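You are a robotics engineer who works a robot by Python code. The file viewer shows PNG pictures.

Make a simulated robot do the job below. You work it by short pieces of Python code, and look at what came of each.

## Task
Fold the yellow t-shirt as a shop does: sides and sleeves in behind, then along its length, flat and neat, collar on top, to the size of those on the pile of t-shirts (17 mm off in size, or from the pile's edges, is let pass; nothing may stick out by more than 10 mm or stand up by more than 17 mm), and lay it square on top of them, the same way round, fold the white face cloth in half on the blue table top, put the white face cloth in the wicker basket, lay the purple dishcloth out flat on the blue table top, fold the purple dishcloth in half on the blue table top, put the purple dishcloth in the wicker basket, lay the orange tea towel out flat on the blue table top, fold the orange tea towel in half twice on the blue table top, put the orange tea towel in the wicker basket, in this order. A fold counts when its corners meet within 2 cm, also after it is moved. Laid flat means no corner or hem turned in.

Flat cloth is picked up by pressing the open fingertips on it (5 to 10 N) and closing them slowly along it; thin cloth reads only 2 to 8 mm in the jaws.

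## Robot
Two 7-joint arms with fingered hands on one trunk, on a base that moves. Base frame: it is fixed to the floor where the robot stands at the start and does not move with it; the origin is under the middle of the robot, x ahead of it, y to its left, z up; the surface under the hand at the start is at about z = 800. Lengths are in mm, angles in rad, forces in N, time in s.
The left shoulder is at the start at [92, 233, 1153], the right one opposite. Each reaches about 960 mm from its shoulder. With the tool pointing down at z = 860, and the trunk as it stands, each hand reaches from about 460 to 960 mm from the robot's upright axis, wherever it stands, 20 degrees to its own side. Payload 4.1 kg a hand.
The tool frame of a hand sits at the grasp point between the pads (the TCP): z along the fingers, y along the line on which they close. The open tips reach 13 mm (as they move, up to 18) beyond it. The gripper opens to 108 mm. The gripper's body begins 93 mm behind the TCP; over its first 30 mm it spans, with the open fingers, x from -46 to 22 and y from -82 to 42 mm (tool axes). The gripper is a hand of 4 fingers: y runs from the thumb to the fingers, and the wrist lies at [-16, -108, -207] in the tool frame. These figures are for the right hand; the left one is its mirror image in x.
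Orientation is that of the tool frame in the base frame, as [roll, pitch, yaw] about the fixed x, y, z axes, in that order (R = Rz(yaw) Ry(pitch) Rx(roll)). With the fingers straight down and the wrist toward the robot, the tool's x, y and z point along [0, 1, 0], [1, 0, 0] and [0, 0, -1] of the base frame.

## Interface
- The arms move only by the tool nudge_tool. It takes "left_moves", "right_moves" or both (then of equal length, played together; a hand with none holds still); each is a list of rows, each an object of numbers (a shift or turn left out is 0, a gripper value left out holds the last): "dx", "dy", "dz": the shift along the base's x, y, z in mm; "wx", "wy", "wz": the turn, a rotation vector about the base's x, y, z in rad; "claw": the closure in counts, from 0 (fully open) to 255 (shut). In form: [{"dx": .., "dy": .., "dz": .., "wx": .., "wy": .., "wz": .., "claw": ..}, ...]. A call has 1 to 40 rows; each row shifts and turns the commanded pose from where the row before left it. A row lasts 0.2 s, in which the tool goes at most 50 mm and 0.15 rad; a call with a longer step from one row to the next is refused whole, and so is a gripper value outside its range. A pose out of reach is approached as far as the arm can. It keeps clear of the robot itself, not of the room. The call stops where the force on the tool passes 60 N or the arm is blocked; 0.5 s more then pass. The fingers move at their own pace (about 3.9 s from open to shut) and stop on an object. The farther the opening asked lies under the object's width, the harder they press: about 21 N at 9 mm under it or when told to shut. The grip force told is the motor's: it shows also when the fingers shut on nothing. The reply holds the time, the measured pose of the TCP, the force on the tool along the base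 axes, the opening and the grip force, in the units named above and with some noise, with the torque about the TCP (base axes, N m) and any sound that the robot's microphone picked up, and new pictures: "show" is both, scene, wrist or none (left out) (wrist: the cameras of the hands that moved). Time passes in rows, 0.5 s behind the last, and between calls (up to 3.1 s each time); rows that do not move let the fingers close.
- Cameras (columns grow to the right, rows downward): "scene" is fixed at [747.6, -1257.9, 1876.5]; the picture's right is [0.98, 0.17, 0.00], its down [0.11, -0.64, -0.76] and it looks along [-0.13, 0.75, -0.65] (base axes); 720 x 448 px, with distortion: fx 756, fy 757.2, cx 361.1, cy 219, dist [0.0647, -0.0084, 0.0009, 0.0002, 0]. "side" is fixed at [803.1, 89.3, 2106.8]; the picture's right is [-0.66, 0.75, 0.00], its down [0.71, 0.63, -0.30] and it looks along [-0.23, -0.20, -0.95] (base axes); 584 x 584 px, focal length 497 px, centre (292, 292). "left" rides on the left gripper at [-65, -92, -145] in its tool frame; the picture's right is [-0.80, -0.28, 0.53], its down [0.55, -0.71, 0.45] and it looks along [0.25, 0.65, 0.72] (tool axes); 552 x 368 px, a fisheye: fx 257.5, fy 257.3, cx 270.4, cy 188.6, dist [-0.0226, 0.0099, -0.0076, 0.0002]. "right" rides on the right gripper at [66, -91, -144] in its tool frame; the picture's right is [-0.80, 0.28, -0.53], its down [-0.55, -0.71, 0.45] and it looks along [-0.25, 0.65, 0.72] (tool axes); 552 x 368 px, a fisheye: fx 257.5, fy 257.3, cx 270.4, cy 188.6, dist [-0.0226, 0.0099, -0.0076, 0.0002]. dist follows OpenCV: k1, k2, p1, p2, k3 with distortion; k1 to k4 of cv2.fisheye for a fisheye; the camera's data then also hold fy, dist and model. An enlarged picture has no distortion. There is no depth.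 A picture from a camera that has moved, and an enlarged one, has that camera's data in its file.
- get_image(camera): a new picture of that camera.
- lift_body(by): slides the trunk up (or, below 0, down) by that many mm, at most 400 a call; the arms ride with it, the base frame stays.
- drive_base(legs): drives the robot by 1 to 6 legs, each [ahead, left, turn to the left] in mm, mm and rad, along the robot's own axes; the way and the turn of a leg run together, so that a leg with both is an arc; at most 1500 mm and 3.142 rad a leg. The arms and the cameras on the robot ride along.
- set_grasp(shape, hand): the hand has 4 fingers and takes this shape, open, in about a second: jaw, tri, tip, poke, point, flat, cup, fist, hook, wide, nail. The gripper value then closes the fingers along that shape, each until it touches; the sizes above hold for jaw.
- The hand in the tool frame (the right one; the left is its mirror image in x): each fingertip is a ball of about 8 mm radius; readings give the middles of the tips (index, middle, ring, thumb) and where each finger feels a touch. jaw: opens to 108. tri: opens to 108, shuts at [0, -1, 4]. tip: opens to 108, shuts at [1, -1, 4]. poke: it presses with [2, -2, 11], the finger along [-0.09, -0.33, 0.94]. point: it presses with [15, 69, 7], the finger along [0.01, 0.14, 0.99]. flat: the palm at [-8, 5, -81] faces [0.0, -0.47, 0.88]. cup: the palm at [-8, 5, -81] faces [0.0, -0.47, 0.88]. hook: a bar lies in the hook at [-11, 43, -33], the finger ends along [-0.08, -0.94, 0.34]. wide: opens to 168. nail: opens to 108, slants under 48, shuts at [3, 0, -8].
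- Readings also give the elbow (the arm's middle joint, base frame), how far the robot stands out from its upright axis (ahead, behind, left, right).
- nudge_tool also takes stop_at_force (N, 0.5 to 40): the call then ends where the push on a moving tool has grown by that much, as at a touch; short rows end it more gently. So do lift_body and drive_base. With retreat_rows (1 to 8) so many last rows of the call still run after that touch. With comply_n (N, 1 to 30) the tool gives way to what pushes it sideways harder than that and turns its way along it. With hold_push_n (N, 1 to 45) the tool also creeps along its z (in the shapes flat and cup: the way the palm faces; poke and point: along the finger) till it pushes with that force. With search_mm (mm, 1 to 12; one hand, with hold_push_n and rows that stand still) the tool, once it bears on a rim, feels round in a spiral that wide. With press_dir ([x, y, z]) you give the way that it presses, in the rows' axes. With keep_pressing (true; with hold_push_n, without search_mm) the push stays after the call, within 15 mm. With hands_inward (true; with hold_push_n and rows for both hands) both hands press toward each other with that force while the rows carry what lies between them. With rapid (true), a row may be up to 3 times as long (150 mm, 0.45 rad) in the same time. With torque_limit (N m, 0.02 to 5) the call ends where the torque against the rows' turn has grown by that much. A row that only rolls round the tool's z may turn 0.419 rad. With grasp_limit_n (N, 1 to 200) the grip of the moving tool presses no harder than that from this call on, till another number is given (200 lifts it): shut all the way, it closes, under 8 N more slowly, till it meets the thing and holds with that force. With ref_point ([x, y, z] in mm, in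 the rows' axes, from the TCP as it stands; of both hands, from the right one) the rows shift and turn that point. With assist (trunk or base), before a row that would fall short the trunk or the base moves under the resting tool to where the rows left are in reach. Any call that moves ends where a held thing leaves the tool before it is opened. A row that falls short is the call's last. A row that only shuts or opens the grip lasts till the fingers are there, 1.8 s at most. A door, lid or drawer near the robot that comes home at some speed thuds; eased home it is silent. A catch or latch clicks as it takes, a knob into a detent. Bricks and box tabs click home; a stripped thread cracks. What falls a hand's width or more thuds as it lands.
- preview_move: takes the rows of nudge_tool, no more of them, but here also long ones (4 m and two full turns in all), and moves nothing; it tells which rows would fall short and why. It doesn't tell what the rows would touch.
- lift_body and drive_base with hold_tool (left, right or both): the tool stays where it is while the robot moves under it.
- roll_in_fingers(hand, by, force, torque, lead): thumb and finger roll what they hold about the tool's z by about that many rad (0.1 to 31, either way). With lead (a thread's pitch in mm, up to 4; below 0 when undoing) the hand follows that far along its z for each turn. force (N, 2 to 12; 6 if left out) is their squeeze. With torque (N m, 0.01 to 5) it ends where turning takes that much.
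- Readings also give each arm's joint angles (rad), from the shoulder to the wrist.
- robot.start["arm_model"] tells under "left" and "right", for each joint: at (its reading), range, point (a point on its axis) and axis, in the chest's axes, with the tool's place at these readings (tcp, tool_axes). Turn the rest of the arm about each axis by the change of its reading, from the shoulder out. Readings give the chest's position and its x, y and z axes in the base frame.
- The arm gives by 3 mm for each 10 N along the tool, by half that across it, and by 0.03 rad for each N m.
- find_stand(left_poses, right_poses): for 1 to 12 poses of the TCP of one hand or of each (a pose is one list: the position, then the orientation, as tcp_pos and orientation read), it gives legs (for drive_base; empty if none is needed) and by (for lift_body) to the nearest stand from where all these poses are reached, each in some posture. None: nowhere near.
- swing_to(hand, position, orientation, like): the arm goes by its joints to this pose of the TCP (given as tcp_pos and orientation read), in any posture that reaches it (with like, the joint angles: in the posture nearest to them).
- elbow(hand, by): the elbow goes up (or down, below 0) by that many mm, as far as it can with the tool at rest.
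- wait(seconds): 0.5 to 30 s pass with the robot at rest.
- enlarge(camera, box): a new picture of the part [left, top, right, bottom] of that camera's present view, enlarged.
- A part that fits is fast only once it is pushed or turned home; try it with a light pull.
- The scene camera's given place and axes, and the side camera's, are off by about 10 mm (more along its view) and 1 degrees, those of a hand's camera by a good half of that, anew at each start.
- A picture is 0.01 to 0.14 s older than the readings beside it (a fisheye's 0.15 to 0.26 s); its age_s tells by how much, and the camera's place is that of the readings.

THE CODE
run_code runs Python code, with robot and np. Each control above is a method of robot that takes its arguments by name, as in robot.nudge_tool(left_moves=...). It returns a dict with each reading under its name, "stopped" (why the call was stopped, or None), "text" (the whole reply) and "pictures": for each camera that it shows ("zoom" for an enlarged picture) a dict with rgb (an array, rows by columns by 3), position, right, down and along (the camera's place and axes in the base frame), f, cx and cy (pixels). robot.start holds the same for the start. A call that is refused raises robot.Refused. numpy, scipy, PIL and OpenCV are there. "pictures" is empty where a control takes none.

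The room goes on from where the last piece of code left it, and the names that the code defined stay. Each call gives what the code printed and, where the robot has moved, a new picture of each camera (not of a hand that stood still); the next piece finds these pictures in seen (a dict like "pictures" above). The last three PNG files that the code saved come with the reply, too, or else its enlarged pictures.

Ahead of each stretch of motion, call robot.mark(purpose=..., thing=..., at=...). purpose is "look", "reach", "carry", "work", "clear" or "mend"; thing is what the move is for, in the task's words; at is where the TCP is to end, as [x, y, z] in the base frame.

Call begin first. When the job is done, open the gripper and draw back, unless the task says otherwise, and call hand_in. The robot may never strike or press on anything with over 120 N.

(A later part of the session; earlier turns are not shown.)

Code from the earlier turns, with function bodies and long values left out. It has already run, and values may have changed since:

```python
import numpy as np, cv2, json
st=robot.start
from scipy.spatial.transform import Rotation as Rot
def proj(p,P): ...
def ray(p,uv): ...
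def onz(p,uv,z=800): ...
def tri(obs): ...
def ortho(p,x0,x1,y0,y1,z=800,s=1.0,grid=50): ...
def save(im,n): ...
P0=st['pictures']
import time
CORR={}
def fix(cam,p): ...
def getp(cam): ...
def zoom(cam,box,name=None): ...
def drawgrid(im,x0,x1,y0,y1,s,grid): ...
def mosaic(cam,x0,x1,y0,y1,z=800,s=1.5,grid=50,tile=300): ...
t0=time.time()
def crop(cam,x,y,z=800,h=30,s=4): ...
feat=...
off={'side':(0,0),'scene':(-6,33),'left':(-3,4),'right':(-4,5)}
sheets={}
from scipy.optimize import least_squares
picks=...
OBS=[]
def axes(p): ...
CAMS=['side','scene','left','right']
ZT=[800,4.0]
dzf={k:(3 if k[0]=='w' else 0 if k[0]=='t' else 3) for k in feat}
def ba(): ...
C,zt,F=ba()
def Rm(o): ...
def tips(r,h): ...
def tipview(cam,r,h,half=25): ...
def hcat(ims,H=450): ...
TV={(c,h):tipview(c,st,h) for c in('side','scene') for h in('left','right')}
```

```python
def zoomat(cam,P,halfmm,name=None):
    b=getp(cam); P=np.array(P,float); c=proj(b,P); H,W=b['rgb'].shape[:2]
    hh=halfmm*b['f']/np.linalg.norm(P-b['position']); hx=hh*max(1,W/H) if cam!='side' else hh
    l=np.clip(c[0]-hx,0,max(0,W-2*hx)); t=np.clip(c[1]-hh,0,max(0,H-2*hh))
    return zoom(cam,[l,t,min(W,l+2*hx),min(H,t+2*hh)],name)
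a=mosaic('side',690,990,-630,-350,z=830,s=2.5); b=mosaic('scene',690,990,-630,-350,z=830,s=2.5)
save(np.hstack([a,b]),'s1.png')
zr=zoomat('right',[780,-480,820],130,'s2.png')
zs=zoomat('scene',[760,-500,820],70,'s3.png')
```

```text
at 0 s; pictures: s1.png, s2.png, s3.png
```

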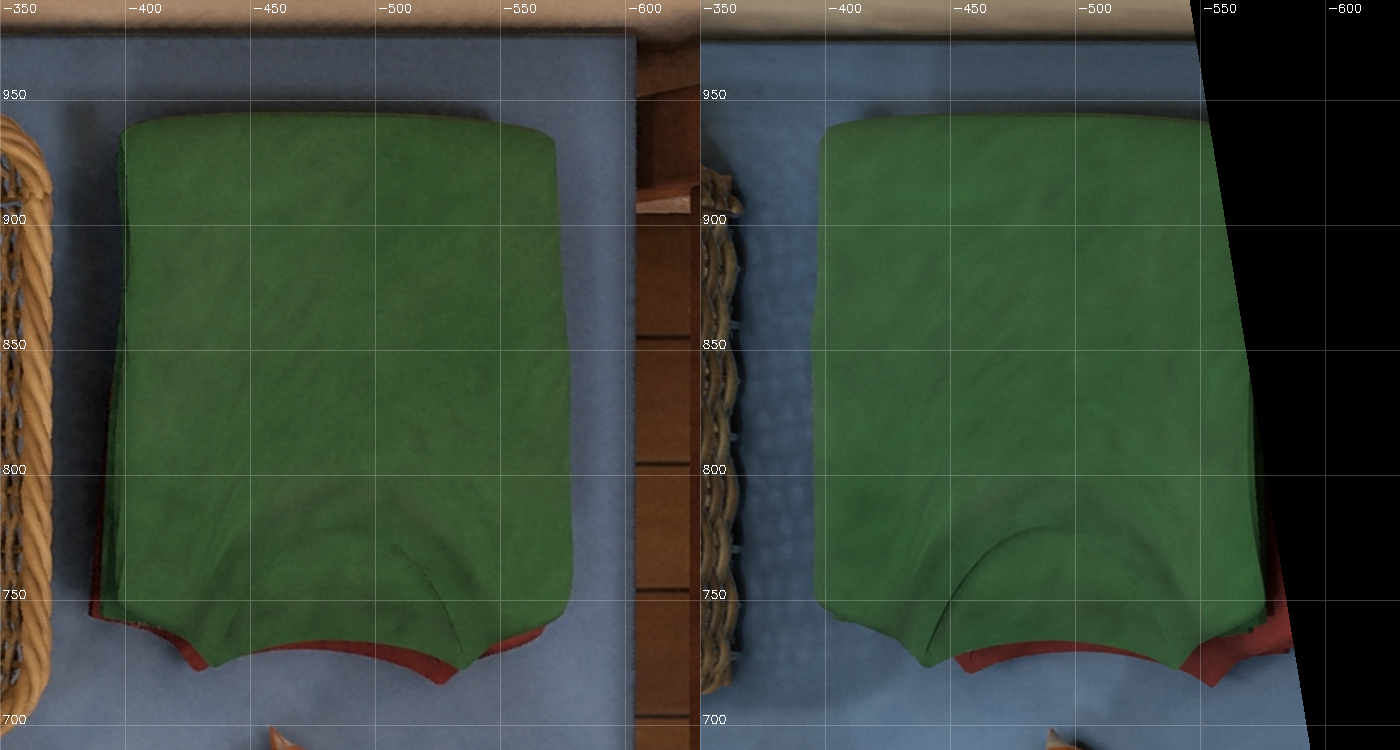

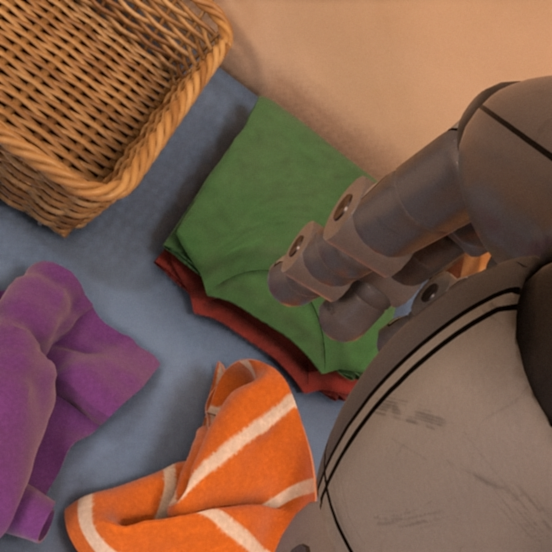

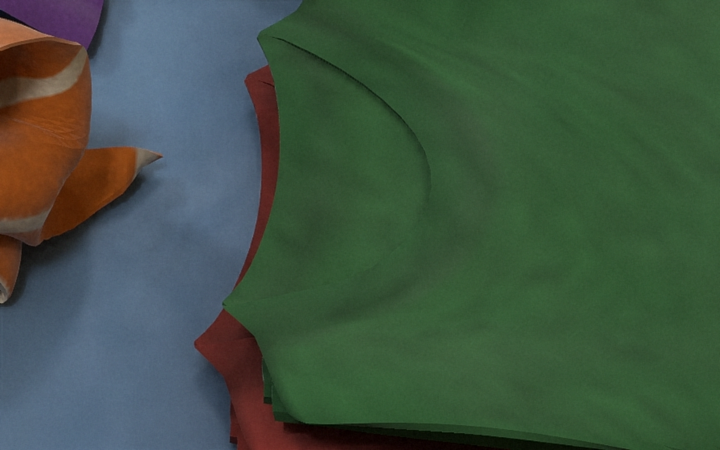

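```python
AM=st['arm_model']
def fk(h,q):
    m=AM[h]; R=np.eye(3); t=np.zeros(3); pts=[];axs=[]
    for i in range(7):
        a=np.array(m['axis'][i]);a=a/np.linalg.norm(a);p=np.array(m['point'][i])
        pts.append(R@p+t);axs.append(R@a)
        Ri=Rot.from_rotvec(a*(q[i]-m['at'][i])).as_matrix()
        t=R@(p-Ri@p)+t;R=R@Ri
    return R@np.array(m['tcp'])+t, R@np.array(m['tool_axes']).T, np.array(pts),np.array(axs)
R0=np.array([[0,1,0],[1,0,0],[0,0,-1.]]).T
def ori(yaw=0,tilt=0,roll=0):
    # degrees; yaw about z; tilt>0: fingers lean forward (wrist lower, thumb side); roll about the closing line
    return Rot.from_euler('z',yaw,degrees=True).as_matrix()@Rot.from_euler('y',-tilt,degrees=True).as_matrix()@Rot.from_euler('x',roll,degrees=True).as_matrix()@R0
def ik(h,P,R,base=(0,0,0),cz=1133.4,q0=None):
    Rb=Rot.from_euler('z',base[2]).as_matrix(); Pc=Rb.T@(np.array(P,float)-[base[0],base[1],cz])-[4,-1.3,0]; Rc=Rb.T@R
    rg=np.array(AM[h]['range']); mid=rg.mean(1); hw=(rg[:,1]-rg[:,0])/2
    q0=np.array(AM[h]['at']) if q0 is None else np.array(q0)
    def res(q):
        p,r,_,_=fk(h,q); return np.r_[(p-Pc),200*Rot.from_matrix(r@Rc.T).as_rotvec(),0.6*((q-mid)/hw)**3,0.1*(q-q0)]
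    s=least_squares(res,np.clip(q0,rg[:,0]+.06,rg[:,1]-.06),bounds=(rg[:,0]+.05,rg[:,1]-.05),max_nfev=60)
    q=s.x; e=np.linalg.norm(s.fun[:6]); mg=np.minimum(q-rg[:,0],rg[:,1]-q)
    el=Rb@(fk(h,q)[2][3]+[4,-1.3,0])+[base[0],base[1],cz]
    return q,e,mg,el
def rep(h,P,R,base,cz=1133.4):
    q,e,mg,el=ik(h,P,R,base,cz); return f"{h[0]} {np.round(P).astype(int)} e={e:.0f} m={mg.min():.2f}(j{mg.argmin()+1}) q={np.round(q,1)} el={np.round(el).astype(int)}"
for base,cz in[((0,200,0),1133),((0,200,0),1230),((-40,200,0),1180),((0,200,0),1060)]:
    print(base,cz)
    for h,P,R in[('left',(455,345,812),ori(20)),('left',(700,345,830),ori(0,-35)),('right',(525,85,812),ori(0)),('right',(630,85,830),ori(0,-35)),('left',(890,345,812),ori(-20)),('left',(640,345,830),ori(0,40)),('right',(820,85,812),ori(0)),('right',(710,85,830),ori(0,40))]:
        print('  ',rep(h,P,R,base,cz))
```

```text
(0, 200, 0) 1133
   l [455 345 812] e=19 m=0.05(j4) q=[ 0.8  0.8 -1.3  2.5  0.4 -2.   1.9] el=[341 657 955]
   l [700 345 830] e=0 m=0.64(j6) q=[ 1.4  0.7 -1.4  1.3  1.5 -1.4  0.9] el=[ 454  558 1119]
   r [525  85 812] e=0 m=0.16(j4) q=[ 0.9  0.9 -1.3  2.3  0.4 -1.6  1.7] el=[ 363 -267 1007]
   r [630  85 830] e=0 m=0.58(j6) q=[ 1.3  0.7 -1.3  1.6  1.4 -1.4  1.2] el=[ 439 -191 1106]
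   l [890 345 812] e=0 m=0.68(j4) q=[ 1.3  0.4 -1.1  0.7  1.2 -0.8  0.2] el=[ 462  477 1058]
   l [640 345 830] e=0 m=0.50(j4) q=[ 0.6  0.8 -1.2  2.  -0.5 -1.3  1.6] el=[297 671 919]
   r [820  85 812] e=0 m=0.85(j6) q=[ 1.1  0.5 -1.   1.2  0.6 -1.2  1. ] el=[ 434 -130 1005]
   r [710  85 830] e=0 m=0.74(j4) q=[ 0.6  0.5 -0.9  1.8 -0.5 -1.1  1.4] el=[ 298 -197  862]
(0, 200, 0) 1230
   l [455 345 812] e=0 m=0.17(j6) q=[ 0.6  0.7 -1.4  2.3  0.1 -1.8  1.9] el=[285 654 989]
   l [700 345 830] e=0 m=0.73(j6) q=[ 1.2  0.6 -1.4  1.2  1.4 -1.3  0.9] el=[ 449  538 1152]
   r [525  85 812] e=0 m=0.37(j4) q=[ 0.5  0.7 -1.1  2.1  0.1 -1.5  1.3] el=[ 276 -235  968]
   r [630  85 830] e=0 m=0.55(j6) q=[ 1.1  0.6 -1.2  1.5  1.2 -1.5  1.1] el=[ 420 -173 1103]
   l [890 345 812] e=9 m=0.33(j4) q=[ 1.3  0.2 -1.4  0.4  1.6 -0.6  0. ] el=[ 455  415 1126]
   l [640 345 830] e=0 m=0.75(j4) q=[ 0.5  0.7 -1.2  1.8 -0.7 -1.1  1.8] el=[260 648 965]
   r [820  85 812] e=0 m=0.77(j2) q=[ 1.   0.4 -1.   1.   0.5 -1.   0.9] el=[ 414  -96 1046]
   r [710  85 830] e=0 m=0.77(j2) q=[ 0.4  0.4 -0.8  1.5 -0.8 -0.8  1.4] el=[ 240 -146  901]
(-40, 200, 0) 1180
   l [455 345 812] e=0 m=0.16(j4) q=[ 0.9  0.9 -1.5  2.4  0.4 -1.8  2.1] el=[ 327  661 1050]
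   l [700 345 830] e=0 m=0.66(j6) q=[ 1.3  0.5 -1.4  1.   1.5 -1.3  0.7] el=[ 423  502 1128]
   r [525  85 812] e=0 m=0.36(j4) q=[ 0.8  0.8 -1.2  2.2  0.3 -1.5  1.5] el=[ 303 -251  998]
   r [630  85 830] e=0 m=0.41(j6) q=[ 1.1  0.5 -1.   1.4  1.2 -1.6  1. ] el=[ 392 -145 1056]
   l [890 345 812] e=27 m=0.33(j4) q=[ 1.3  0.3 -1.4  0.4  1.6 -0.6  0.1] el=[ 423  414 1101]
   l [640 345 830] e=0 m=0.73(j4) q=[ 0.6  0.7 -1.1  1.8 -0.6 -1.1  1.6] el=[246 644 931]
   r [820  85 812] e=0 m=0.76(j2) q=[ 1.1  0.4 -1.1  0.9  0.7 -1.   0.9] el=[ 403  -75 1047]
   r [710  85 830] e=0 m=0.89(j2) q=[ 0.6  0.5 -0.9  1.5 -0.6 -0.9  1.5] el=[ 267 -176  905]
(0, 200, 0) 1060
   l [455 345 812] e=47 m=0.05(j4) q=[ 1.1  0.8 -1.3  2.5  0.9 -2.   2.1] el=[406 640 997]
   l [700 345 830] e=0 m=0.57(j6) q=[ 1.5  0.7 -1.4  1.3  1.6 -1.4  0.9] el=[ 453  563 1094]
   r [525  85 812] e=0 m=0.06(j4) q=[ 1.2  1.  -1.4  2.5  0.6 -1.6  1.8] el=[ 390 -271 1030]
   r [630  85 830] e=0 m=0.61(j6) q=[ 1.5  0.8 -1.4  1.7  1.6 -1.4  1.2] el=[ 440 -192 1110]
   l [890 345 812] e=0 m=0.80(j4) q=[ 1.3  0.5 -1.1  0.8  1.2 -0.9  0.3] el=[ 465  497 1015]
   l [640 345 830] e=0 m=0.35(j4) q=[ 0.7  0.8 -1.2  2.2 -0.4 -1.4  1.5] el=[318 677 877]
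   r [820  85 812] e=0 m=0.91(j6) q=[ 1.3  0.7 -1.3  1.4  0.9 -1.1  1.2] el=[ 453 -156 1035]
   r [710  85 830] e=0 m=0.59(j4) q=[ 0.8  0.7 -1.1  1.9 -0.3 -1.3  1.5] el=[ 350 -230  866]
at 0 s; pictures: none, as the robot has not moved
```

```python
zoom('scene',[30,200,400,448],'s1.png'); zoom('scene',[130,0,450,200],'s2.png'); zoom('side',[300,150,584,434],'s3.png')
```

```text
at 0 s; pictures: s1.png, s2.png, s3.png
```

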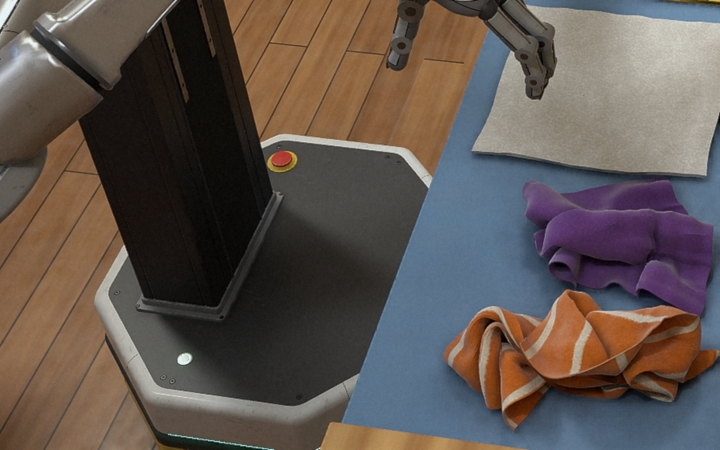

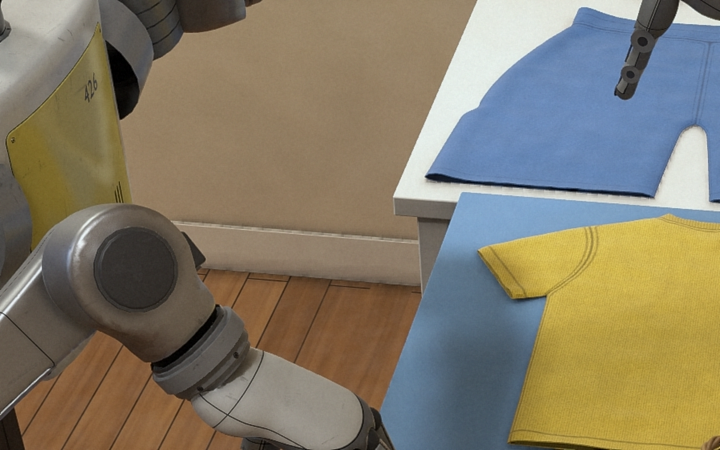

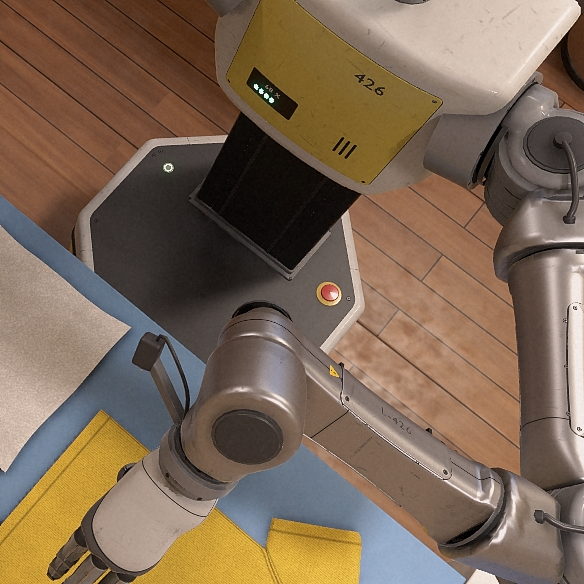

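```python
for base,cz in[((-20,180,0),1200),((-20,180,0),1230),((0,150,0),1230),((-30,180,0),1200)]:
    print(base,cz)
    for h,P,R in[('left',(428,375,812),ori(-14)),('left',(440,375,900),ori(-14)),('left',(520,375,930),ori(-14,-15)),('left',(720,375,825),ori(0,-35)),('right',(522,85,812),ori(0)),('right',(620,85,825),ori(0,-35)),('left',(915,375,812),ori(0)),('left',(620,375,830),ori(0,40)),('right',(820,85,812),ori(0)),('right',(720,85,830),ori(0,40))]:
        print('  ',rep(h,P,R,base,cz))
print(onz(P0['side'],(578,55),0),onz(P0['side'],(578,55),400))
import inspect
print([m for m in dir(robot) if not m.startswith('_')])
```

```text
(-20, 180, 0) 1200
   l [428 375 812] e=0 m=0.07(j4) q=[ 0.5  1.1 -1.3  2.4  0.1 -1.2  1.4] el=[ 214  735 1048]
   l [440 375 900] e=8 m=0.05(j6) q=[ 0.2 -0.4 -0.   2.5 -0.2 -2.  -0.4] el=[146 283 853]
   l [520 375 930] e=0 m=0.22(j4) q=[ 1.2  1.2 -1.3  2.3  1.  -1.2  1.2] el=[ 320  707 1201]
   l [720 375 825] e=0 m=0.69(j6) q=[ 1.3  0.5 -1.3  0.9  1.5 -1.3  0.6] el=[ 435  506 1132]
   r [522  85 812] e=0 m=0.36(j4) q=[ 0.7  0.7 -1.2  2.2  0.2 -1.6  1.5] el=[ 310 -252  984]
   r [620  85 825] e=0 m=0.61(j6) q=[ 1.2  0.6 -1.3  1.5  1.3 -1.4  1.1] el=[ 420 -180 1115]
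   l [915 375 812] e=26 m=0.33(j4) q=[ 1.3  0.3 -1.8  0.4  1.6 -0.5  0.6] el=[ 440  402 1110]
   l [620 375 830] e=0 m=0.65(j4) q=[ 0.4  0.8 -1.1  1.9 -0.7 -1.   1.7] el=[217 666 954]
   r [820  85 812] e=0 m=0.73(j2) q=[ 1.1  0.3 -1.   1.   0.6 -1.   0.9] el=[ 412  -93 1043]
   r [720  85 830] e=0 m=0.85(j2) q=[ 0.6  0.5 -1.   1.5 -0.6 -0.9  1.5] el=[ 283 -182  915]
(-20, 180, 0) 1230
   l [428 375 812] e=0 m=0.14(j4) q=[ 0.4  1.1 -1.2  2.4  0.1 -1.2  1.3] el=[ 198  728 1051]
   l [440 375 900] e=0 m=0.05(j4) q=[ 1.7  1.1 -2.5  2.5 -0.  -1.   2.2] el=[ 351  661 1340]
   l [520 375 930] e=0 m=0.24(j4) q=[ 1.1  1.1 -1.3  2.3  0.9 -1.2  1.2] el=[ 320  705 1206]
   l [720 375 825] e=0 m=0.71(j6) q=[ 1.2  0.5 -1.3  0.9  1.4 -1.3  0.6] el=[ 432  492 1141]
   r [522  85 812] e=0 m=0.43(j4) q=[ 0.6  0.6 -1.2  2.1  0.2 -1.5  1.4] el=[ 282 -240  977]
   r [620  85 825] e=0 m=0.58(j6) q=[ 1.1  0.6 -1.2  1.4  1.2 -1.4  1.1] el=[ 410 -172 1108]
   l [915 375 812] e=33 m=0.33(j4) q=[ 1.3  0.3 -1.9  0.4  1.6 -0.4  0.7] el=[ 435  402 1124]
   l [620 375 830] e=0 m=0.74(j4) q=[ 0.4  0.8 -1.1  1.8 -0.8 -1.   1.8] el=[207 656 969]
   r [820  85 812] e=0 m=0.70(j2) q=[ 1.   0.3 -1.   0.9  0.6 -0.9  0.9] el=[ 409  -81 1064]
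   r [720  85 830] e=0 m=0.77(j2) q=[ 0.5  0.4 -0.9  1.4 -0.8 -0.8  1.5] el=[ 258 -157  919]
(0, 150, 0) 1230
   l [428 375 812] e=0 m=0.11(j4) q=[ 0.4  1.2 -1.3  2.4  0.  -1.1  1.4] el=[ 196  722 1081]
   l [440 375 900] e=10 m=0.05(j4) q=[ 1.6  1.2 -2.5  2.5 -0.1 -0.9  2.1] el=[ 331  674 1329]
   l [520 375 930] e=0 m=0.18(j4) q=[ 1.   1.2 -1.3  2.3  0.9 -1.2  1.2] el=[ 309  699 1206]
   l [720 375 825] e=0 m=0.72(j6) q=[ 1.2  0.6 -1.3  1.1  1.4 -1.3  0.7] el=[ 440  510 1144]
   r [522  85 812] e=0 m=0.41(j6) q=[ 0.6  0.6 -1.2  2.1  0.1 -1.6  1.4] el=[ 308 -249  968]
   r [620  85 825] e=0 m=0.67(j6) q=[ 1.2  0.6 -1.4  1.5  1.3 -1.3  1.2] el=[ 442 -194 1135]
   l [915 375 812] e=18 m=0.33(j4) q=[ 1.3  0.3 -1.8  0.4  1.6 -0.5  0.6] el=[ 456  388 1125]
   l [620 375 830] e=0 m=0.69(j4) q=[ 0.3  0.9 -1.1  1.8 -0.8 -1.   1.8] el=[207 653 984]
   r [820  85 812] e=0 m=0.69(j2) q=[ 1.   0.3 -1.1  1.   0.5 -1.   1. ] el=[ 425 -111 1057]
   r [720  85 830] e=0 m=0.72(j2) q=[ 0.5  0.3 -0.9  1.4 -0.8 -0.9  1.5] el=[ 272 -170  910]
(-30, 180, 0) 1200
   l [428 375 812] e=0 m=0.09(j4) q=[ 0.5  1.1 -1.3  2.4  0.2 -1.2  1.3] el=[ 208  733 1048]
   l [440 375 900] e=6 m=0.05(j4) q=[ 0.2  0.1 -0.2  2.5  0.1 -2.   0.1] el=[141 437 829]
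   l [520 375 930] e=0 m=0.25(j4) q=[ 1.2  1.2 -1.3  2.3  1.  -1.2  1.2] el=[ 314  703 1199]
   l [720 375 825] e=0 m=0.68(j6) q=[ 1.3  0.5 -1.3  0.8  1.5 -1.3  0.6] el=[ 428  488 1129]
   r [522  85 812] e=0 m=0.39(j4) q=[ 0.7  0.7 -1.2  2.1  0.3 -1.5  1.5] el=[ 305 -251  989]
   r [620  85 825] e=0 m=0.48(j6) q=[ 1.1  0.5 -1.1  1.4  1.2 -1.5  1. ] el=[ 400 -166 1074]
   l [915 375 812] e=34 m=0.33(j4) q=[ 1.3  0.3 -1.8  0.4  1.6 -0.5  0.6] el=[ 430  402 1109]
   l [620 375 830] e=0 m=0.68(j4) q=[ 0.4  0.8 -1.1  1.8 -0.7 -1.   1.7] el=[208 660 949]
   r [820  85 812] e=0 m=0.72(j2) q=[ 1.1  0.3 -1.1  0.9  0.6 -1.   0.9] el=[ 408  -83 1053]
   r [720  85 830] e=0 m=0.87(j2) q=[ 0.6  0.5 -1.   1.5 -0.6 -0.9  1.6] el=[ 285 -183  925]
[-1667.768143     -97.41517267     0.        ] [-1198.64565524   -61.96516836   400.        ]
['Refused', 'start']
at 0 s; pictures: none, as the robot has not moved
```

```python
for base,cz in[((-90,190,0),1133),((-70,190,0),1180),((-60,180,0),1200),((30,190,0),1133),((40,190,0),1180)]:
    print(base,cz)
    L=[('left',(428,375,812),ori(-14)),('left',(428,375,870),ori(-14)),('left',(460,375,900),ori(-14,-8)),('left',(520,375,930),ori(-14,-15)),('left',(720,375,825),ori(-10,-35)),('right',(522,85,812),ori(0)),('right',(620,85,825),ori(0,-35))] if base[0]<0 else [('left',(915,375,812),ori(0)),('left',(915,375,870),ori(0)),('left',(620,375,830),ori(0,40)),('right',(820,85,812),ori(0)),('right',(720,85,830),ori(0,40))]
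    for h,P,R in L: print('  ',rep(h,P,R,base,cz))
```

```text
(-90, 190, 0) 1133
   l [428 375 812] e=0 m=0.11(j4) q=[ 0.8  1.1 -1.3  2.4  0.4 -1.2  1.4] el=[ 205  734 1042]
   l [428 375 870] e=0 m=0.05(j4) q=[ 0.6  0.9 -0.7  2.5  0.6 -1.6  1. ] el=[186 696 941]
   l [460 375 900] e=0 m=0.16(j4) q=[ 1.2  1.2 -1.3  2.4  0.9 -1.3  1.3] el=[ 245  721 1137]
   l [520 375 930] e=0 m=0.43(j4) q=[ 1.3  1.1 -1.3  2.1  1.2 -1.3  1.1] el=[ 281  687 1165]
   l [720 375 825] e=19 m=0.33(j4) q=[ 1.4  0.3 -1.4  0.4  1.6 -1.3  0.2] el=[ 382  404 1103]
   r [522  85 812] e=0 m=0.43(j4) q=[ 1.   0.8 -1.3  2.1  0.5 -1.5  1.5] el=[ 296 -251 1013]
   r [620  85 825] e=0 m=0.47(j6) q=[ 1.3  0.5 -1.1  1.2  1.3 -1.5  0.9] el=[ 367 -126 1066]
(-70, 190, 0) 1180
   l [428 375 812] e=0 m=0.15(j4) q=[ 0.7  1.1 -1.3  2.4  0.3 -1.2  1.3] el=[ 201  731 1042]
   l [428 375 870] e=0 m=0.05(j4) q=[ 0.5  1.  -0.9  2.5  0.4 -1.5  1.1] el=[182 712 989]
   l [460 375 900] e=0 m=0.14(j4) q=[ 1.1  1.2 -1.3  2.4  0.8 -1.2  1.3] el=[ 258  725 1152]
   l [520 375 930] e=0 m=0.37(j4) q=[ 1.2  1.1 -1.3  2.1  1.1 -1.3  1.1] el=[ 295  694 1185]
   l [720 375 825] e=11 m=0.33(j4) q=[ 1.4  0.3 -1.4  0.4  1.6 -1.3  0.2] el=[ 398  404 1125]
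   r [522  85 812] e=0 m=0.45(j4) q=[ 0.8  0.7 -1.2  2.1  0.4 -1.5  1.5] el=[ 289 -247 1006]
   r [620  85 825] e=0 m=0.36(j6) q=[ 1.1  0.4 -0.9  1.2  1.  -1.6  0.9] el=[ 363 -119 1037]
(-60, 180, 0) 1200
   l [428 375 812] e=0 m=0.16(j4) q=[ 0.6  1.1 -1.2  2.4  0.2 -1.2  1.3] el=[ 191  726 1048]
   l [428 375 870] e=0 m=0.05(j4) q=[ 0.9  1.2 -1.4  2.5  0.3 -1.2  1.5] el=[ 227  737 1134]
   l [460 375 900] e=0 m=0.13(j4) q=[ 1.   1.2 -1.3  2.4  0.7 -1.2  1.3] el=[ 254  722 1155]
   l [520 375 930] e=0 m=0.35(j4) q=[ 1.2  1.1 -1.3  2.2  1.1 -1.2  1.1] el=[ 295  693 1193]
   l [720 375 825] e=7 m=0.33(j4) q=[ 1.4  0.3 -1.4  0.4  1.6 -1.3  0.2] el=[ 406  399 1133]
   r [522  85 812] e=0 m=0.47(j4) q=[ 0.8  0.7 -1.2  2.   0.3 -1.5  1.5] el=[ 288 -246  999]
   r [620  85 825] e=0 m=0.40(j6) q=[ 1.   0.4 -0.9  1.3  1.  -1.6  0.9] el=[ 370 -130 1051]
(30, 190, 0) 1133
   l [915 375 812] e=0 m=0.84(j4) q=[ 1.2  0.5 -1.2  0.9  0.9 -0.9  0.8] el=[ 483  500 1045]
   l [915 375 870] e=0 m=0.93(j4) q=[ 1.3  0.5 -1.1  1.   0.9 -1.   0.8] el=[ 487  515 1076]
   l [620 375 830] e=0 m=0.36(j4) q=[ 0.5  0.9 -1.2  2.2 -0.6 -1.3  1.6] el=[277 701 922]
   r [820  85 812] e=0 m=0.72(j6) q=[ 1.   0.5 -0.9  1.4  0.5 -1.3  1. ] el=[ 448 -142  970]
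   r [720  85 830] e=0 m=0.69(j4) q=[ 0.5  0.5 -0.9  1.8 -0.5 -1.1  1.3] el=[ 315 -198  847]
(40, 190, 0) 1180
   l [915 375 812] e=0 m=0.82(j4) q=[ 1.1  0.5 -1.2  0.9  0.8 -0.9  0.8] el=[ 485  498 1065]
   l [915 375 870] e=0 m=0.94(j2) q=[ 1.2  0.5 -1.2  1.   0.9 -1.   0.8] el=[ 490  519 1095]
   l [620 375 830] e=0 m=0.45(j4) q=[ 0.5  0.9 -1.3  2.1 -0.7 -1.2  1.7] el=[278 698 958]
   r [820  85 812] e=0 m=0.78(j6) q=[ 0.9  0.4 -0.9  1.3  0.5 -1.2  1. ] el=[ 443 -139  991]
   r [720  85 830] e=0 m=0.78(j2) q=[ 0.4  0.4 -0.8  1.7 -0.7 -1.   1.3] el=[ 272 -160  848]
at 0 s; pictures: none, as the robot has not moved
```

```python
from scipy.spatial.transform import Slerp
def chk(h,poses,base,cz,q0=None,verbose=False):
    q=q0; worst=(9,0,0); emax=0; elz=9999
    for i,(P,R) in enumerate(poses):
        q,e,mg,el=ik(h,P,R,base,cz,q); emax=max(emax,e)
        if el[0]>300: elz=min(elz,el[2])
        if mg.min()<worst[0]: worst=(round(mg.min(),2),int(mg.argmin()+1),i)
        if verbose: print(i,np.round(P),np.round(q,2),round(e,1),np.round(el))
    return f'{h} emax={emax:.0f} worst(margin,joint,i)={worst} elbow z>={elz:.0f}'
def arc(p0,p1,H,n,y0,y1,t0,t1):
    out=[]
    for s in np.linspace(0,1,n):
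        a=np.pi*s; u=0.75*(1-np.cos(a))/2+0.25*s
        P=np.array(p0,float)+(np.array(p1,float)-p0)*u+[0,0,H*np.sin(a)]
        out.append((P,ori(y0+(y1-y0)*s,t0+(t1-t0)*s)))
    return out
for base,cz in[((-30,180,0),1260),((-50,180,0),1230),((-40,160,0),1240),((-30,180,0),1300),((-40,210,0),1250)]:
    print(base,cz,chk('left',[((450,375,870),ori(-14)),((428,375,812),ori(-14))]+arc((442,372,812),(718,372,824),115,12,-14,0,0,-35),base,cz),chk('right',arc((536,85,812),(620,85,822),35,8,0,0,0,-35),base,cz))
```

```text
(-30, 180, 0) 1260 left emax=0 worst(margin,joint,i)=(np.float64(0.15), 4, 0) elbow z>=1153 right emax=0 worst(margin,joint,i)=(np.float64(0.55), 4, 1) elbow z>=1032
(-50, 180, 0) 1230 left emax=3 worst(margin,joint,i)=(np.float64(0.13), 4, 0) elbow z>=1146 right emax=0 worst(margin,joint,i)=(np.float64(0.54), 4, 1) elbow z>=1040
(-40, 160, 0) 1240 left emax=0 worst(margin,joint,i)=(np.float64(0.13), 4, 0) elbow z>=1145 right emax=0 worst(margin,joint,i)=(np.float64(0.54), 6, 0) elbow z>=1048
(-30, 180, 0) 1300 left emax=5 worst(margin,joint,i)=(np.float64(0.24), 4, 0) elbow z>=1179 right emax=0 worst(margin,joint,i)=(np.float64(0.61), 6, 1) elbow z>=1075
(-40, 210, 0) 1250 left emax=1 worst(margin,joint,i)=(np.float64(0.16), 4, 0) elbow z>=1155 right emax=0 worst(margin,joint,i)=(np.float64(0.53), 4, 1) elbow z>=1091
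at 0 s; pictures: none, as the robot has not moved
```

```python
from scipy.interpolate import PchipInterpolator
S=dict(st)
def upd(r):
    S.update({k:v for k,v in r.items() if k!='pictures'}); return r
def pos(h): return np.array(S[h+'_tcp_pos'],float)
def rot(h): return Rm(S[h+'_orientation'])
def basepose(): b=S['robot x, y, heading']; return (b[0],b[1],b[2])
def show(r=None,hands=('left','right')):
    r=r or S
    print('t',r['clock'],'stopped',r.get('stopped'),'base',r['robot x, y, heading'],'cz',r['chest position'][2])
    for h in hands:
        e=Rot.from_matrix(Rm(r[h+'_orientation'])@R0.T).as_euler('ZYX',degrees=True)
        print(' ',h,r[h+'_tcp_pos'],'yaw/tilt/roll',np.round([e[0],-e[1],e[2]],1),'F',r[h+'_contact_force'],'w',r[h+'_grip_width'],'gf',r[h+'_gripper_force'],'q',np.round(r[h+'_joint angles'],2))
        print('     tips',r[h+'_fingertips'],{k:v for k,v in r.items() if k.startswith(h) and 'touch' in k})
def claw(w): return float(np.clip(round(255*(1-w/108.)),0,255))
def torows(h,poses,start=None):
    P,R=start if start is not None else (pos(h),rot(h)); rows=[]
    for it in poses:
        p,r=np.array(it[0],float),it[1]; d=p-P; w=Rot.from_matrix(r@R.T).as_rotvec()
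        row=dict(dx=d[0],dy=d[1],dz=d[2],wx=w[0],wy=w[1],wz=w[2]); row={k:float(round(v,5)) for k,v in row.items()}
        if len(it)>2 and it[2] is not None: row['claw']=float(it[2])
        rows.append(row); P,R=p,r
    return rows
def plan(W,v=35,w=0.11,nmin=2,ease=0.25):
    # W: {hand:[(P,R[,claw]),...]} waypoints after the present pose; one smooth pass through them
    hs=list(W); K=len(W[hs[0]]); Ps={};Vs={};cost=np.zeros(K)
    for h in hs:
        Ps[h]=np.array([pos(h)]+[np.array(a[0],float) for a in W[h]]); Rs=[rot(h)]+[a[1] for a in W[h]]
        ref=Rs[len(Rs)//2]; Vs[h]=(ref,np.array([Rot.from_matrix(r@ref.T).as_rotvec() for r in Rs]))
        dr=[Rot.from_matrix(Rs[i+1]@Rs[i].T).magnitude() for i in range(K)]
        cost=np.maximum(cost,np.maximum(np.linalg.norm(np.diff(Ps[h],axis=0),axis=1)/v,np.array(dr)/w))
    T=np.r_[0,np.cumsum(np.maximum(cost,0.3))]
    n=max(nmin,int(np.ceil(T[-1]/(1-ease))))
    while True:
        u=np.linspace(0,1,400); sp=np.minimum(1,np.minimum(u+0.02,1.02-u)/max(ease,1e-3)); c=np.r_[0,np.cumsum((sp[1:]+sp[:-1])/2)]; c/=c[-1]
        ts=np.interp(np.arange(1,n+1)/n,u,c)*T[-1]; out={}; ok=True
        for h in hs:
            p=PchipInterpolator(T,Ps[h])(ts); rv=PchipInterpolator(T,Vs[h][1])(ts); lst=[]
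            for i,t in enumerate(ts):
                k=min(K-1,int(np.searchsorted(T,t-1e-9))-1); k=max(k,0)
                cl=[a[2] for a in W[h][:k+1] if len(a)>2 and a[2] is not None]
                lst.append((p[i],Rot.from_rotvec(rv[i]).as_matrix()@Vs[h][0],cl[-1] if cl else None))
            out[h]=lst
            for r in torows(h,lst):
                if np.linalg.norm([r['dx'],r['dy'],r['dz']])>49 or np.linalg.norm([r['wx'],r['wy'],r['wz']])>0.147: ok=False
        if ok: return out
        n+=1
def run(paths,**kw):
    rows={h+'_moves':torows(h,p) for h,p in paths.items()}; n=len(next(iter(rows.values())))
    m=int(np.ceil(n/40)); idx=np.array_split(np.arange(n),m)
    for ii in idx:
        r=upd(robot.nudge_tool(**{k:v[ii[0]:ii[-1]+1] for k,v in rows.items()},**kw))
        if r['stopped']: print('STOP',r['stopped']); break
    return r
def prev(paths):
    rows={h+'_moves':torows(h,p)[:40] for h,p in paths.items()}
    print('rows',len(next(iter(paths.values()))),robot.preview_move(**rows)['text'][:900])
def go(W,v=35,w=0.11,nmin=2,ease=0.25,**kw): return run(plan(W,v,w,nmin,ease),**kw)
def mark(p,t,at): robot.mark(purpose=p,thing=t,at=[float(round(a,1)) for a in at])
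def driveto(x,y,th=0,**kw):
    b=basepose(); d=np.array([x-b[0],y-b[1]]); dth=th-b[2]
    a=b[2]+dth/2; k=1 if abs(dth)<1e-4 else (dth/2)/np.sin(dth/2)
    loc=k*np.array([np.cos(a)*d[0]+np.sin(a)*d[1],-np.sin(a)*d[0]+np.cos(a)*d[1]])
    return upd(robot.drive_base(legs=[[float(loc[0]),float(loc[1]),float(dth)]],**kw))
mark('reach','yellow t-shirt',[428,375,812])
r=driveto(-30,180,0); print(r['text'])
r=upd(robot.lift_body(by=135)); show()
```

```text
clock: 2.0
left_tcp_pos: [627.7, 303.2, 1144.7]
left_orientation: [-3.14, 0.0, 1.574]
left_contact_force: [-0.6, -0.4, 0.3]
left_wrist_torque: [-0.13, -0.14, 0.13]
left_grip_width: 107.8
left_gripper_force: 0.1
left_shape: jaw
left_fingertips: [[-8.4, 61.7, 4.7], [10.5, 61.8, 3.0], [28.3, 62.2, 0.1], [7.0, -60.9, 2.5]]
left_joint angles: [1.518, 0.922, -0.925, 1.962, 1.199, -1.707, 1.274]
left_elbow: [386.0, 605.0, 1215.0]
right_tcp_pos: [432.5, -235.2, 1087.9]
right_orientation: [-3.14, 0.002, 1.576]
right_contact_force: [-0.1, -1.3, 0.2]
right_wrist_torque: [-0.01, -0.15, 0.11]
right_grip_width: 107.8
right_gripper_force: 0.0
right_shape: jaw
right_fingertips: [[8.7, 61.3, 4.5], [-9.7, 62.0, 3.4], [-27.4, 62.3, -0.4], [-7.7, -61.4, 2.0]]
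right_joint angles: [0.127, 1.511, 0.429, 2.435, 1.449, -1.562, 0.869]
right_elbow: [89.0, -443.0, 1129.0]
trunk travel left (down, up): [-640.0, 300.0]
robot x, y, heading: [-24.7, 178.6, 0.004]
stands out: [740.0, 290.0, 500.0, 700.0]
chest position: [-27.0, 177.6, 1133.4]
chest axes: [[1.0, 0.0043, -0.0032], [-0.0043, 1.0, 0.0001], [0.0032, -0.0001, 1.0]]
t 4.1 stopped None base [-24.7, 178.6, 0.004] cz 1267.7
  left [628.8, 301.5, 1278.7] yaw/tilt/roll [ 0.2 -0.1  0.1] F [-1.0, 0.5, -0.4] w 107.8 gf 0.0 q [ 1.52  0.92 -0.93  1.96  1.2  -1.7   1.27]
     tips [[-8.4, 61.7, 4.7], [10.5, 61.8, 3.0], [28.3, 62.2, 0.1], [7.0, -60.9, 2.5]] {}
  right [433.4, -236.5, 1221.5] yaw/tilt/roll [ 0.2 -0.1  0. ] F [-0.4, 0.3, 0.4] w 107.8 gf 0.1 q [ 0.13  1.51  0.43  2.44  1.45 -1.57  0.87]
     tips [[8.7, 61.3, 4.5], [-9.7, 62.0, 3.4], [-27.4, 62.3, -0.4], [-7.7, -61.4, 2.0]] {}
at 4 s; pictures: scene, right, left, side
```

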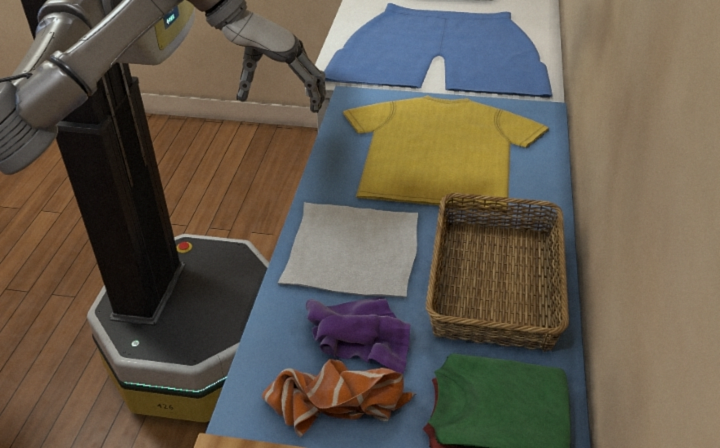

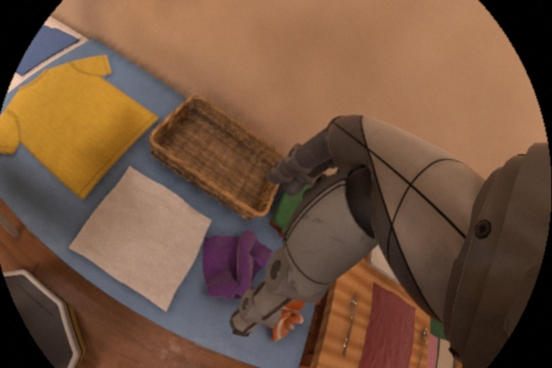

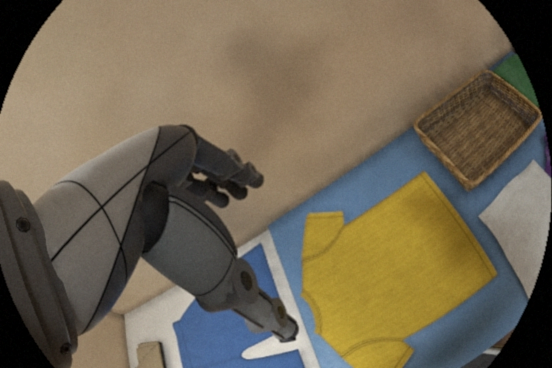

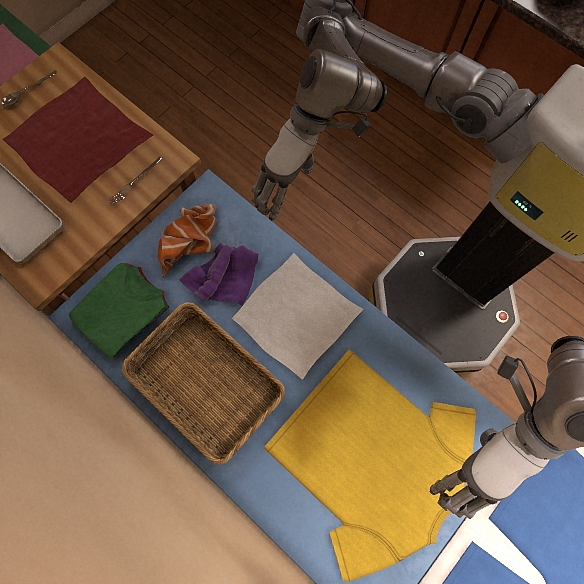

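```python
mark('reach','yellow t-shirt',[438,373,812])
W={'left':[((500,355,1000),ori(-10),claw(38)),((440,373,850),ori(-14))],
   'right':[((505,20,980),ori(0),claw(36)),((524,88,850),ori(0))]}
p=plan(W,v=40); prev(p)
```

```text
rows 18 right hand would fall short: row 10, 11, 12, 13, 14, 15, 16, 17, 18 (row 10: joint 1, 2 at its end (1 is at the shoulder); short by 21.0 mm and 0.0 rad; another posture of the arm reaches the last pose; with assist the robot looks for a place from which the rows are in reach)
left fingertips at the last pose, as now bent (base frame): [[495.0, 351.0, 848.0], [500.0, 369.0, 848.0], [505.0, 387.0, 852.0], [380.0, 396.0, 850.0]]
right fingertips at the last pose, as now bent (base frame): [[583.0, 98.0, 848.0], [584.0, 79.0, 848.0], [584.0, 61.0, 852.0], [461.0, 82.0, 850.0]]
at 4 s; pictures: scene, side
```

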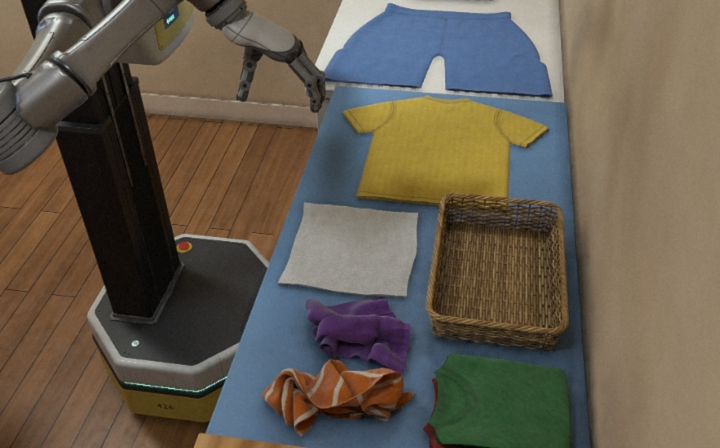

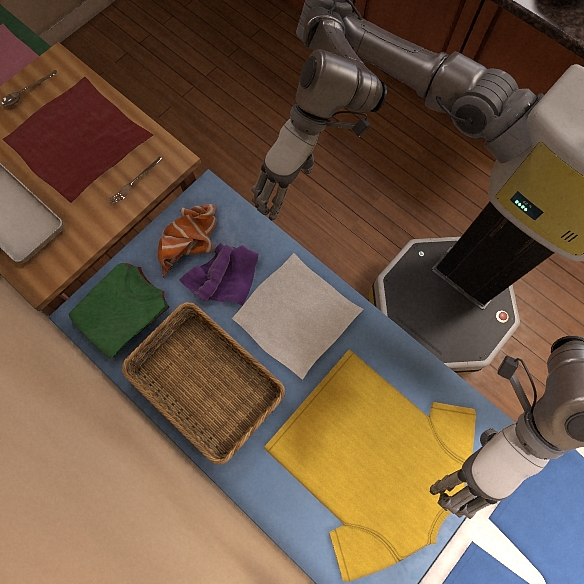

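```python
for mid in [[((600,-60,1130),ori(10),claw(36)),((560,70,950),ori(5))],[((560,-20,1200),ori(20),claw(36)),((560,80,1000),ori(10))],[((680,-100,1150),ori(0),claw(36)),((600,60,980),ori(0))]]:
    W={'left':[((570,330,1150),ori(-5),claw(38)),((490,360,980),ori(-10)),((440,373,850),ori(-14))],'right':mid+[((524,88,850),ori(0))]}
    p=plan(W,v=40); prev(p)
print(rep('right',(524,88,900),ori(0),basepose(),1268))
```

```text
rows 21 every row is in reach
left fingertips at the last pose, as now bent (base frame): [[495.0, 351.0, 848.0], [500.0, 369.0, 848.0], [505.0, 387.0, 852.0], [380.0, 396.0, 850.0]]
right fingertips at the last pose, as now bent (base frame): [[583.0, 98.0, 848.0], [584.0, 79.0, 848.0], [584.0, 61.0, 852.0], [461.0, 82.0, 850.0]]
rows 21 every row is in reach
left fingertips at the last pose, as now bent (base frame): [[495.0, 351.0, 848.0], [500.0, 369.0, 848.0], [505.0, 387.0, 852.0], [380.0, 396.0, 850.0]]
right fingertips at the last pose, as now bent (base frame): [[583.0, 99.0, 848.0], [584.0, 80.0, 848.0], [584.0, 62.0, 852.0], [461.0, 83.0, 850.0]]
rows 24 every row is in reach
left fingertips at the last pose, as now bent (base frame): [[495.0, 351.0, 848.0], [501.0, 369.0, 848.0], [505.0, 387.0, 852.0], [381.0, 396.0, 850.0]]
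right fingertips at the last pose, as now bent (base frame): [[583.0, 98.0, 848.0], [584.0, 79.0, 848.0], [584.0, 61.0, 852.0], [461.0, 82.0, 850.0]]
r [524  88 900] e=0 m=0.33(j4) q=[ 0.8  0.7 -1.3  2.2  0.3 -1.6  1.6] el=[ 331 -257 1086]
at 4 s; pictures: scene, side
```

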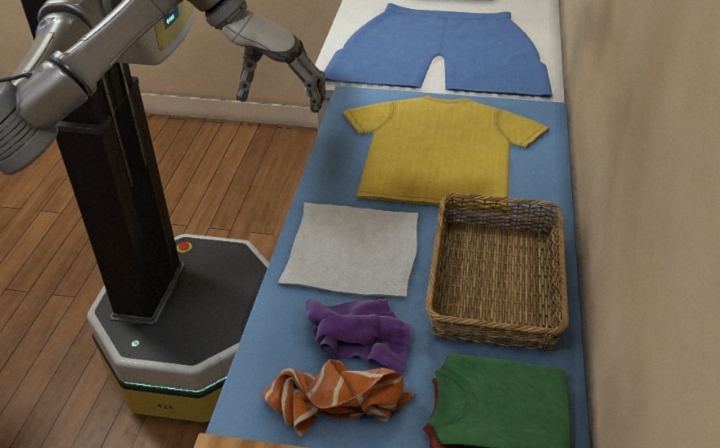

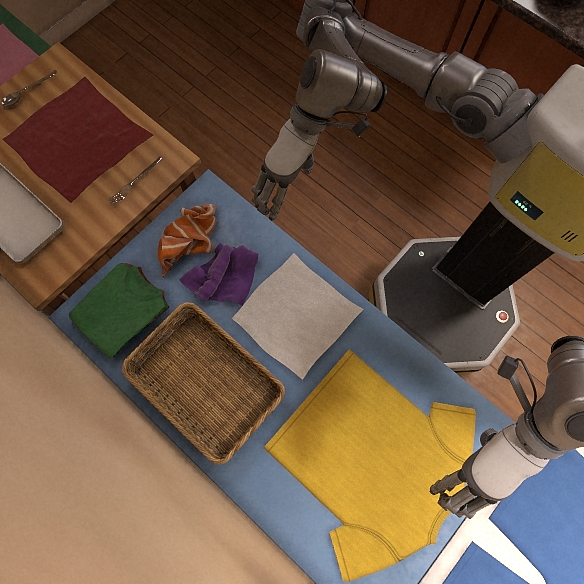

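```python
mark('reach','yellow t-shirt',[438,373,812])
W={'left':[((570,330,1150),ori(-5),claw(38)),((490,360,980),ori(-10)),((440,373,840),ori(-14))],'right':[((590,-60,1130),ori(10),claw(36)),((555,65,950),ori(5)),((524,88,840),ori(0))]}
r=go(W,v=40); show()
def handview(h,half=70):
    p=zoomat(h,pos(h)+rot(h)@[0,0,8],half); im=p['rgb'].copy()
    for t in tips(S,h):
        uv=proj(p,t); rad=8*p['f']/((t-p['position'])@p['along']); cv2.circle(im,tuple(int(round(a)) for a in uv),int(round(rad)),(0,255,0),1)
    return im
save(np.hstack([handview('left'),handview('right')]),'s1.png')
save(np.hstack([mosaic('left',380,560,270,460,z=802,s=3.3,grid=20),mosaic('right',450,630,0,190,z=802,s=3.3,grid=20)]),'s2.png')
save(hcat([tipview('scene',S,h)[0] for h in('left','right')]),'s3.png')
```

```text
t 9.5 stopped None base [-24.7, 178.6, 0.004] cz 1268.4
  left [437.8, 375.3, 842.1] yaw/tilt/roll [-14.1  -0.1   0. ] F [-0.4, 0.2, -0.5] w 38.8 gf 0.3 q [ 0.51  1.06 -1.29  2.31  0.11 -1.16  1.34]
     tips [[-9.0, 26.4, 3.4], [10.1, 25.2, 4.6], [26.9, 28.3, 0.7], [2.7, -26.8, 2.5]] {}
  right [522.0, 88.9, 842.1] yaw/tilt/roll [ 0.2 -0.1 -0.1] F [0.5, -1.5, -0.9] w 36.7 gf 0.0 q [ 0.6   0.62 -1.15  2.05  0.15 -1.51  1.37]
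     tips [[8.7, 26.3, 4.5], [-10.3, 25.6, 3.6], [-27.3, 25.6, 0.3], [-2.3, -26.2, 3.3]] {}
at 10 s; pictures: scene, right, left, side, s1.png, s2.png, s3.png
```

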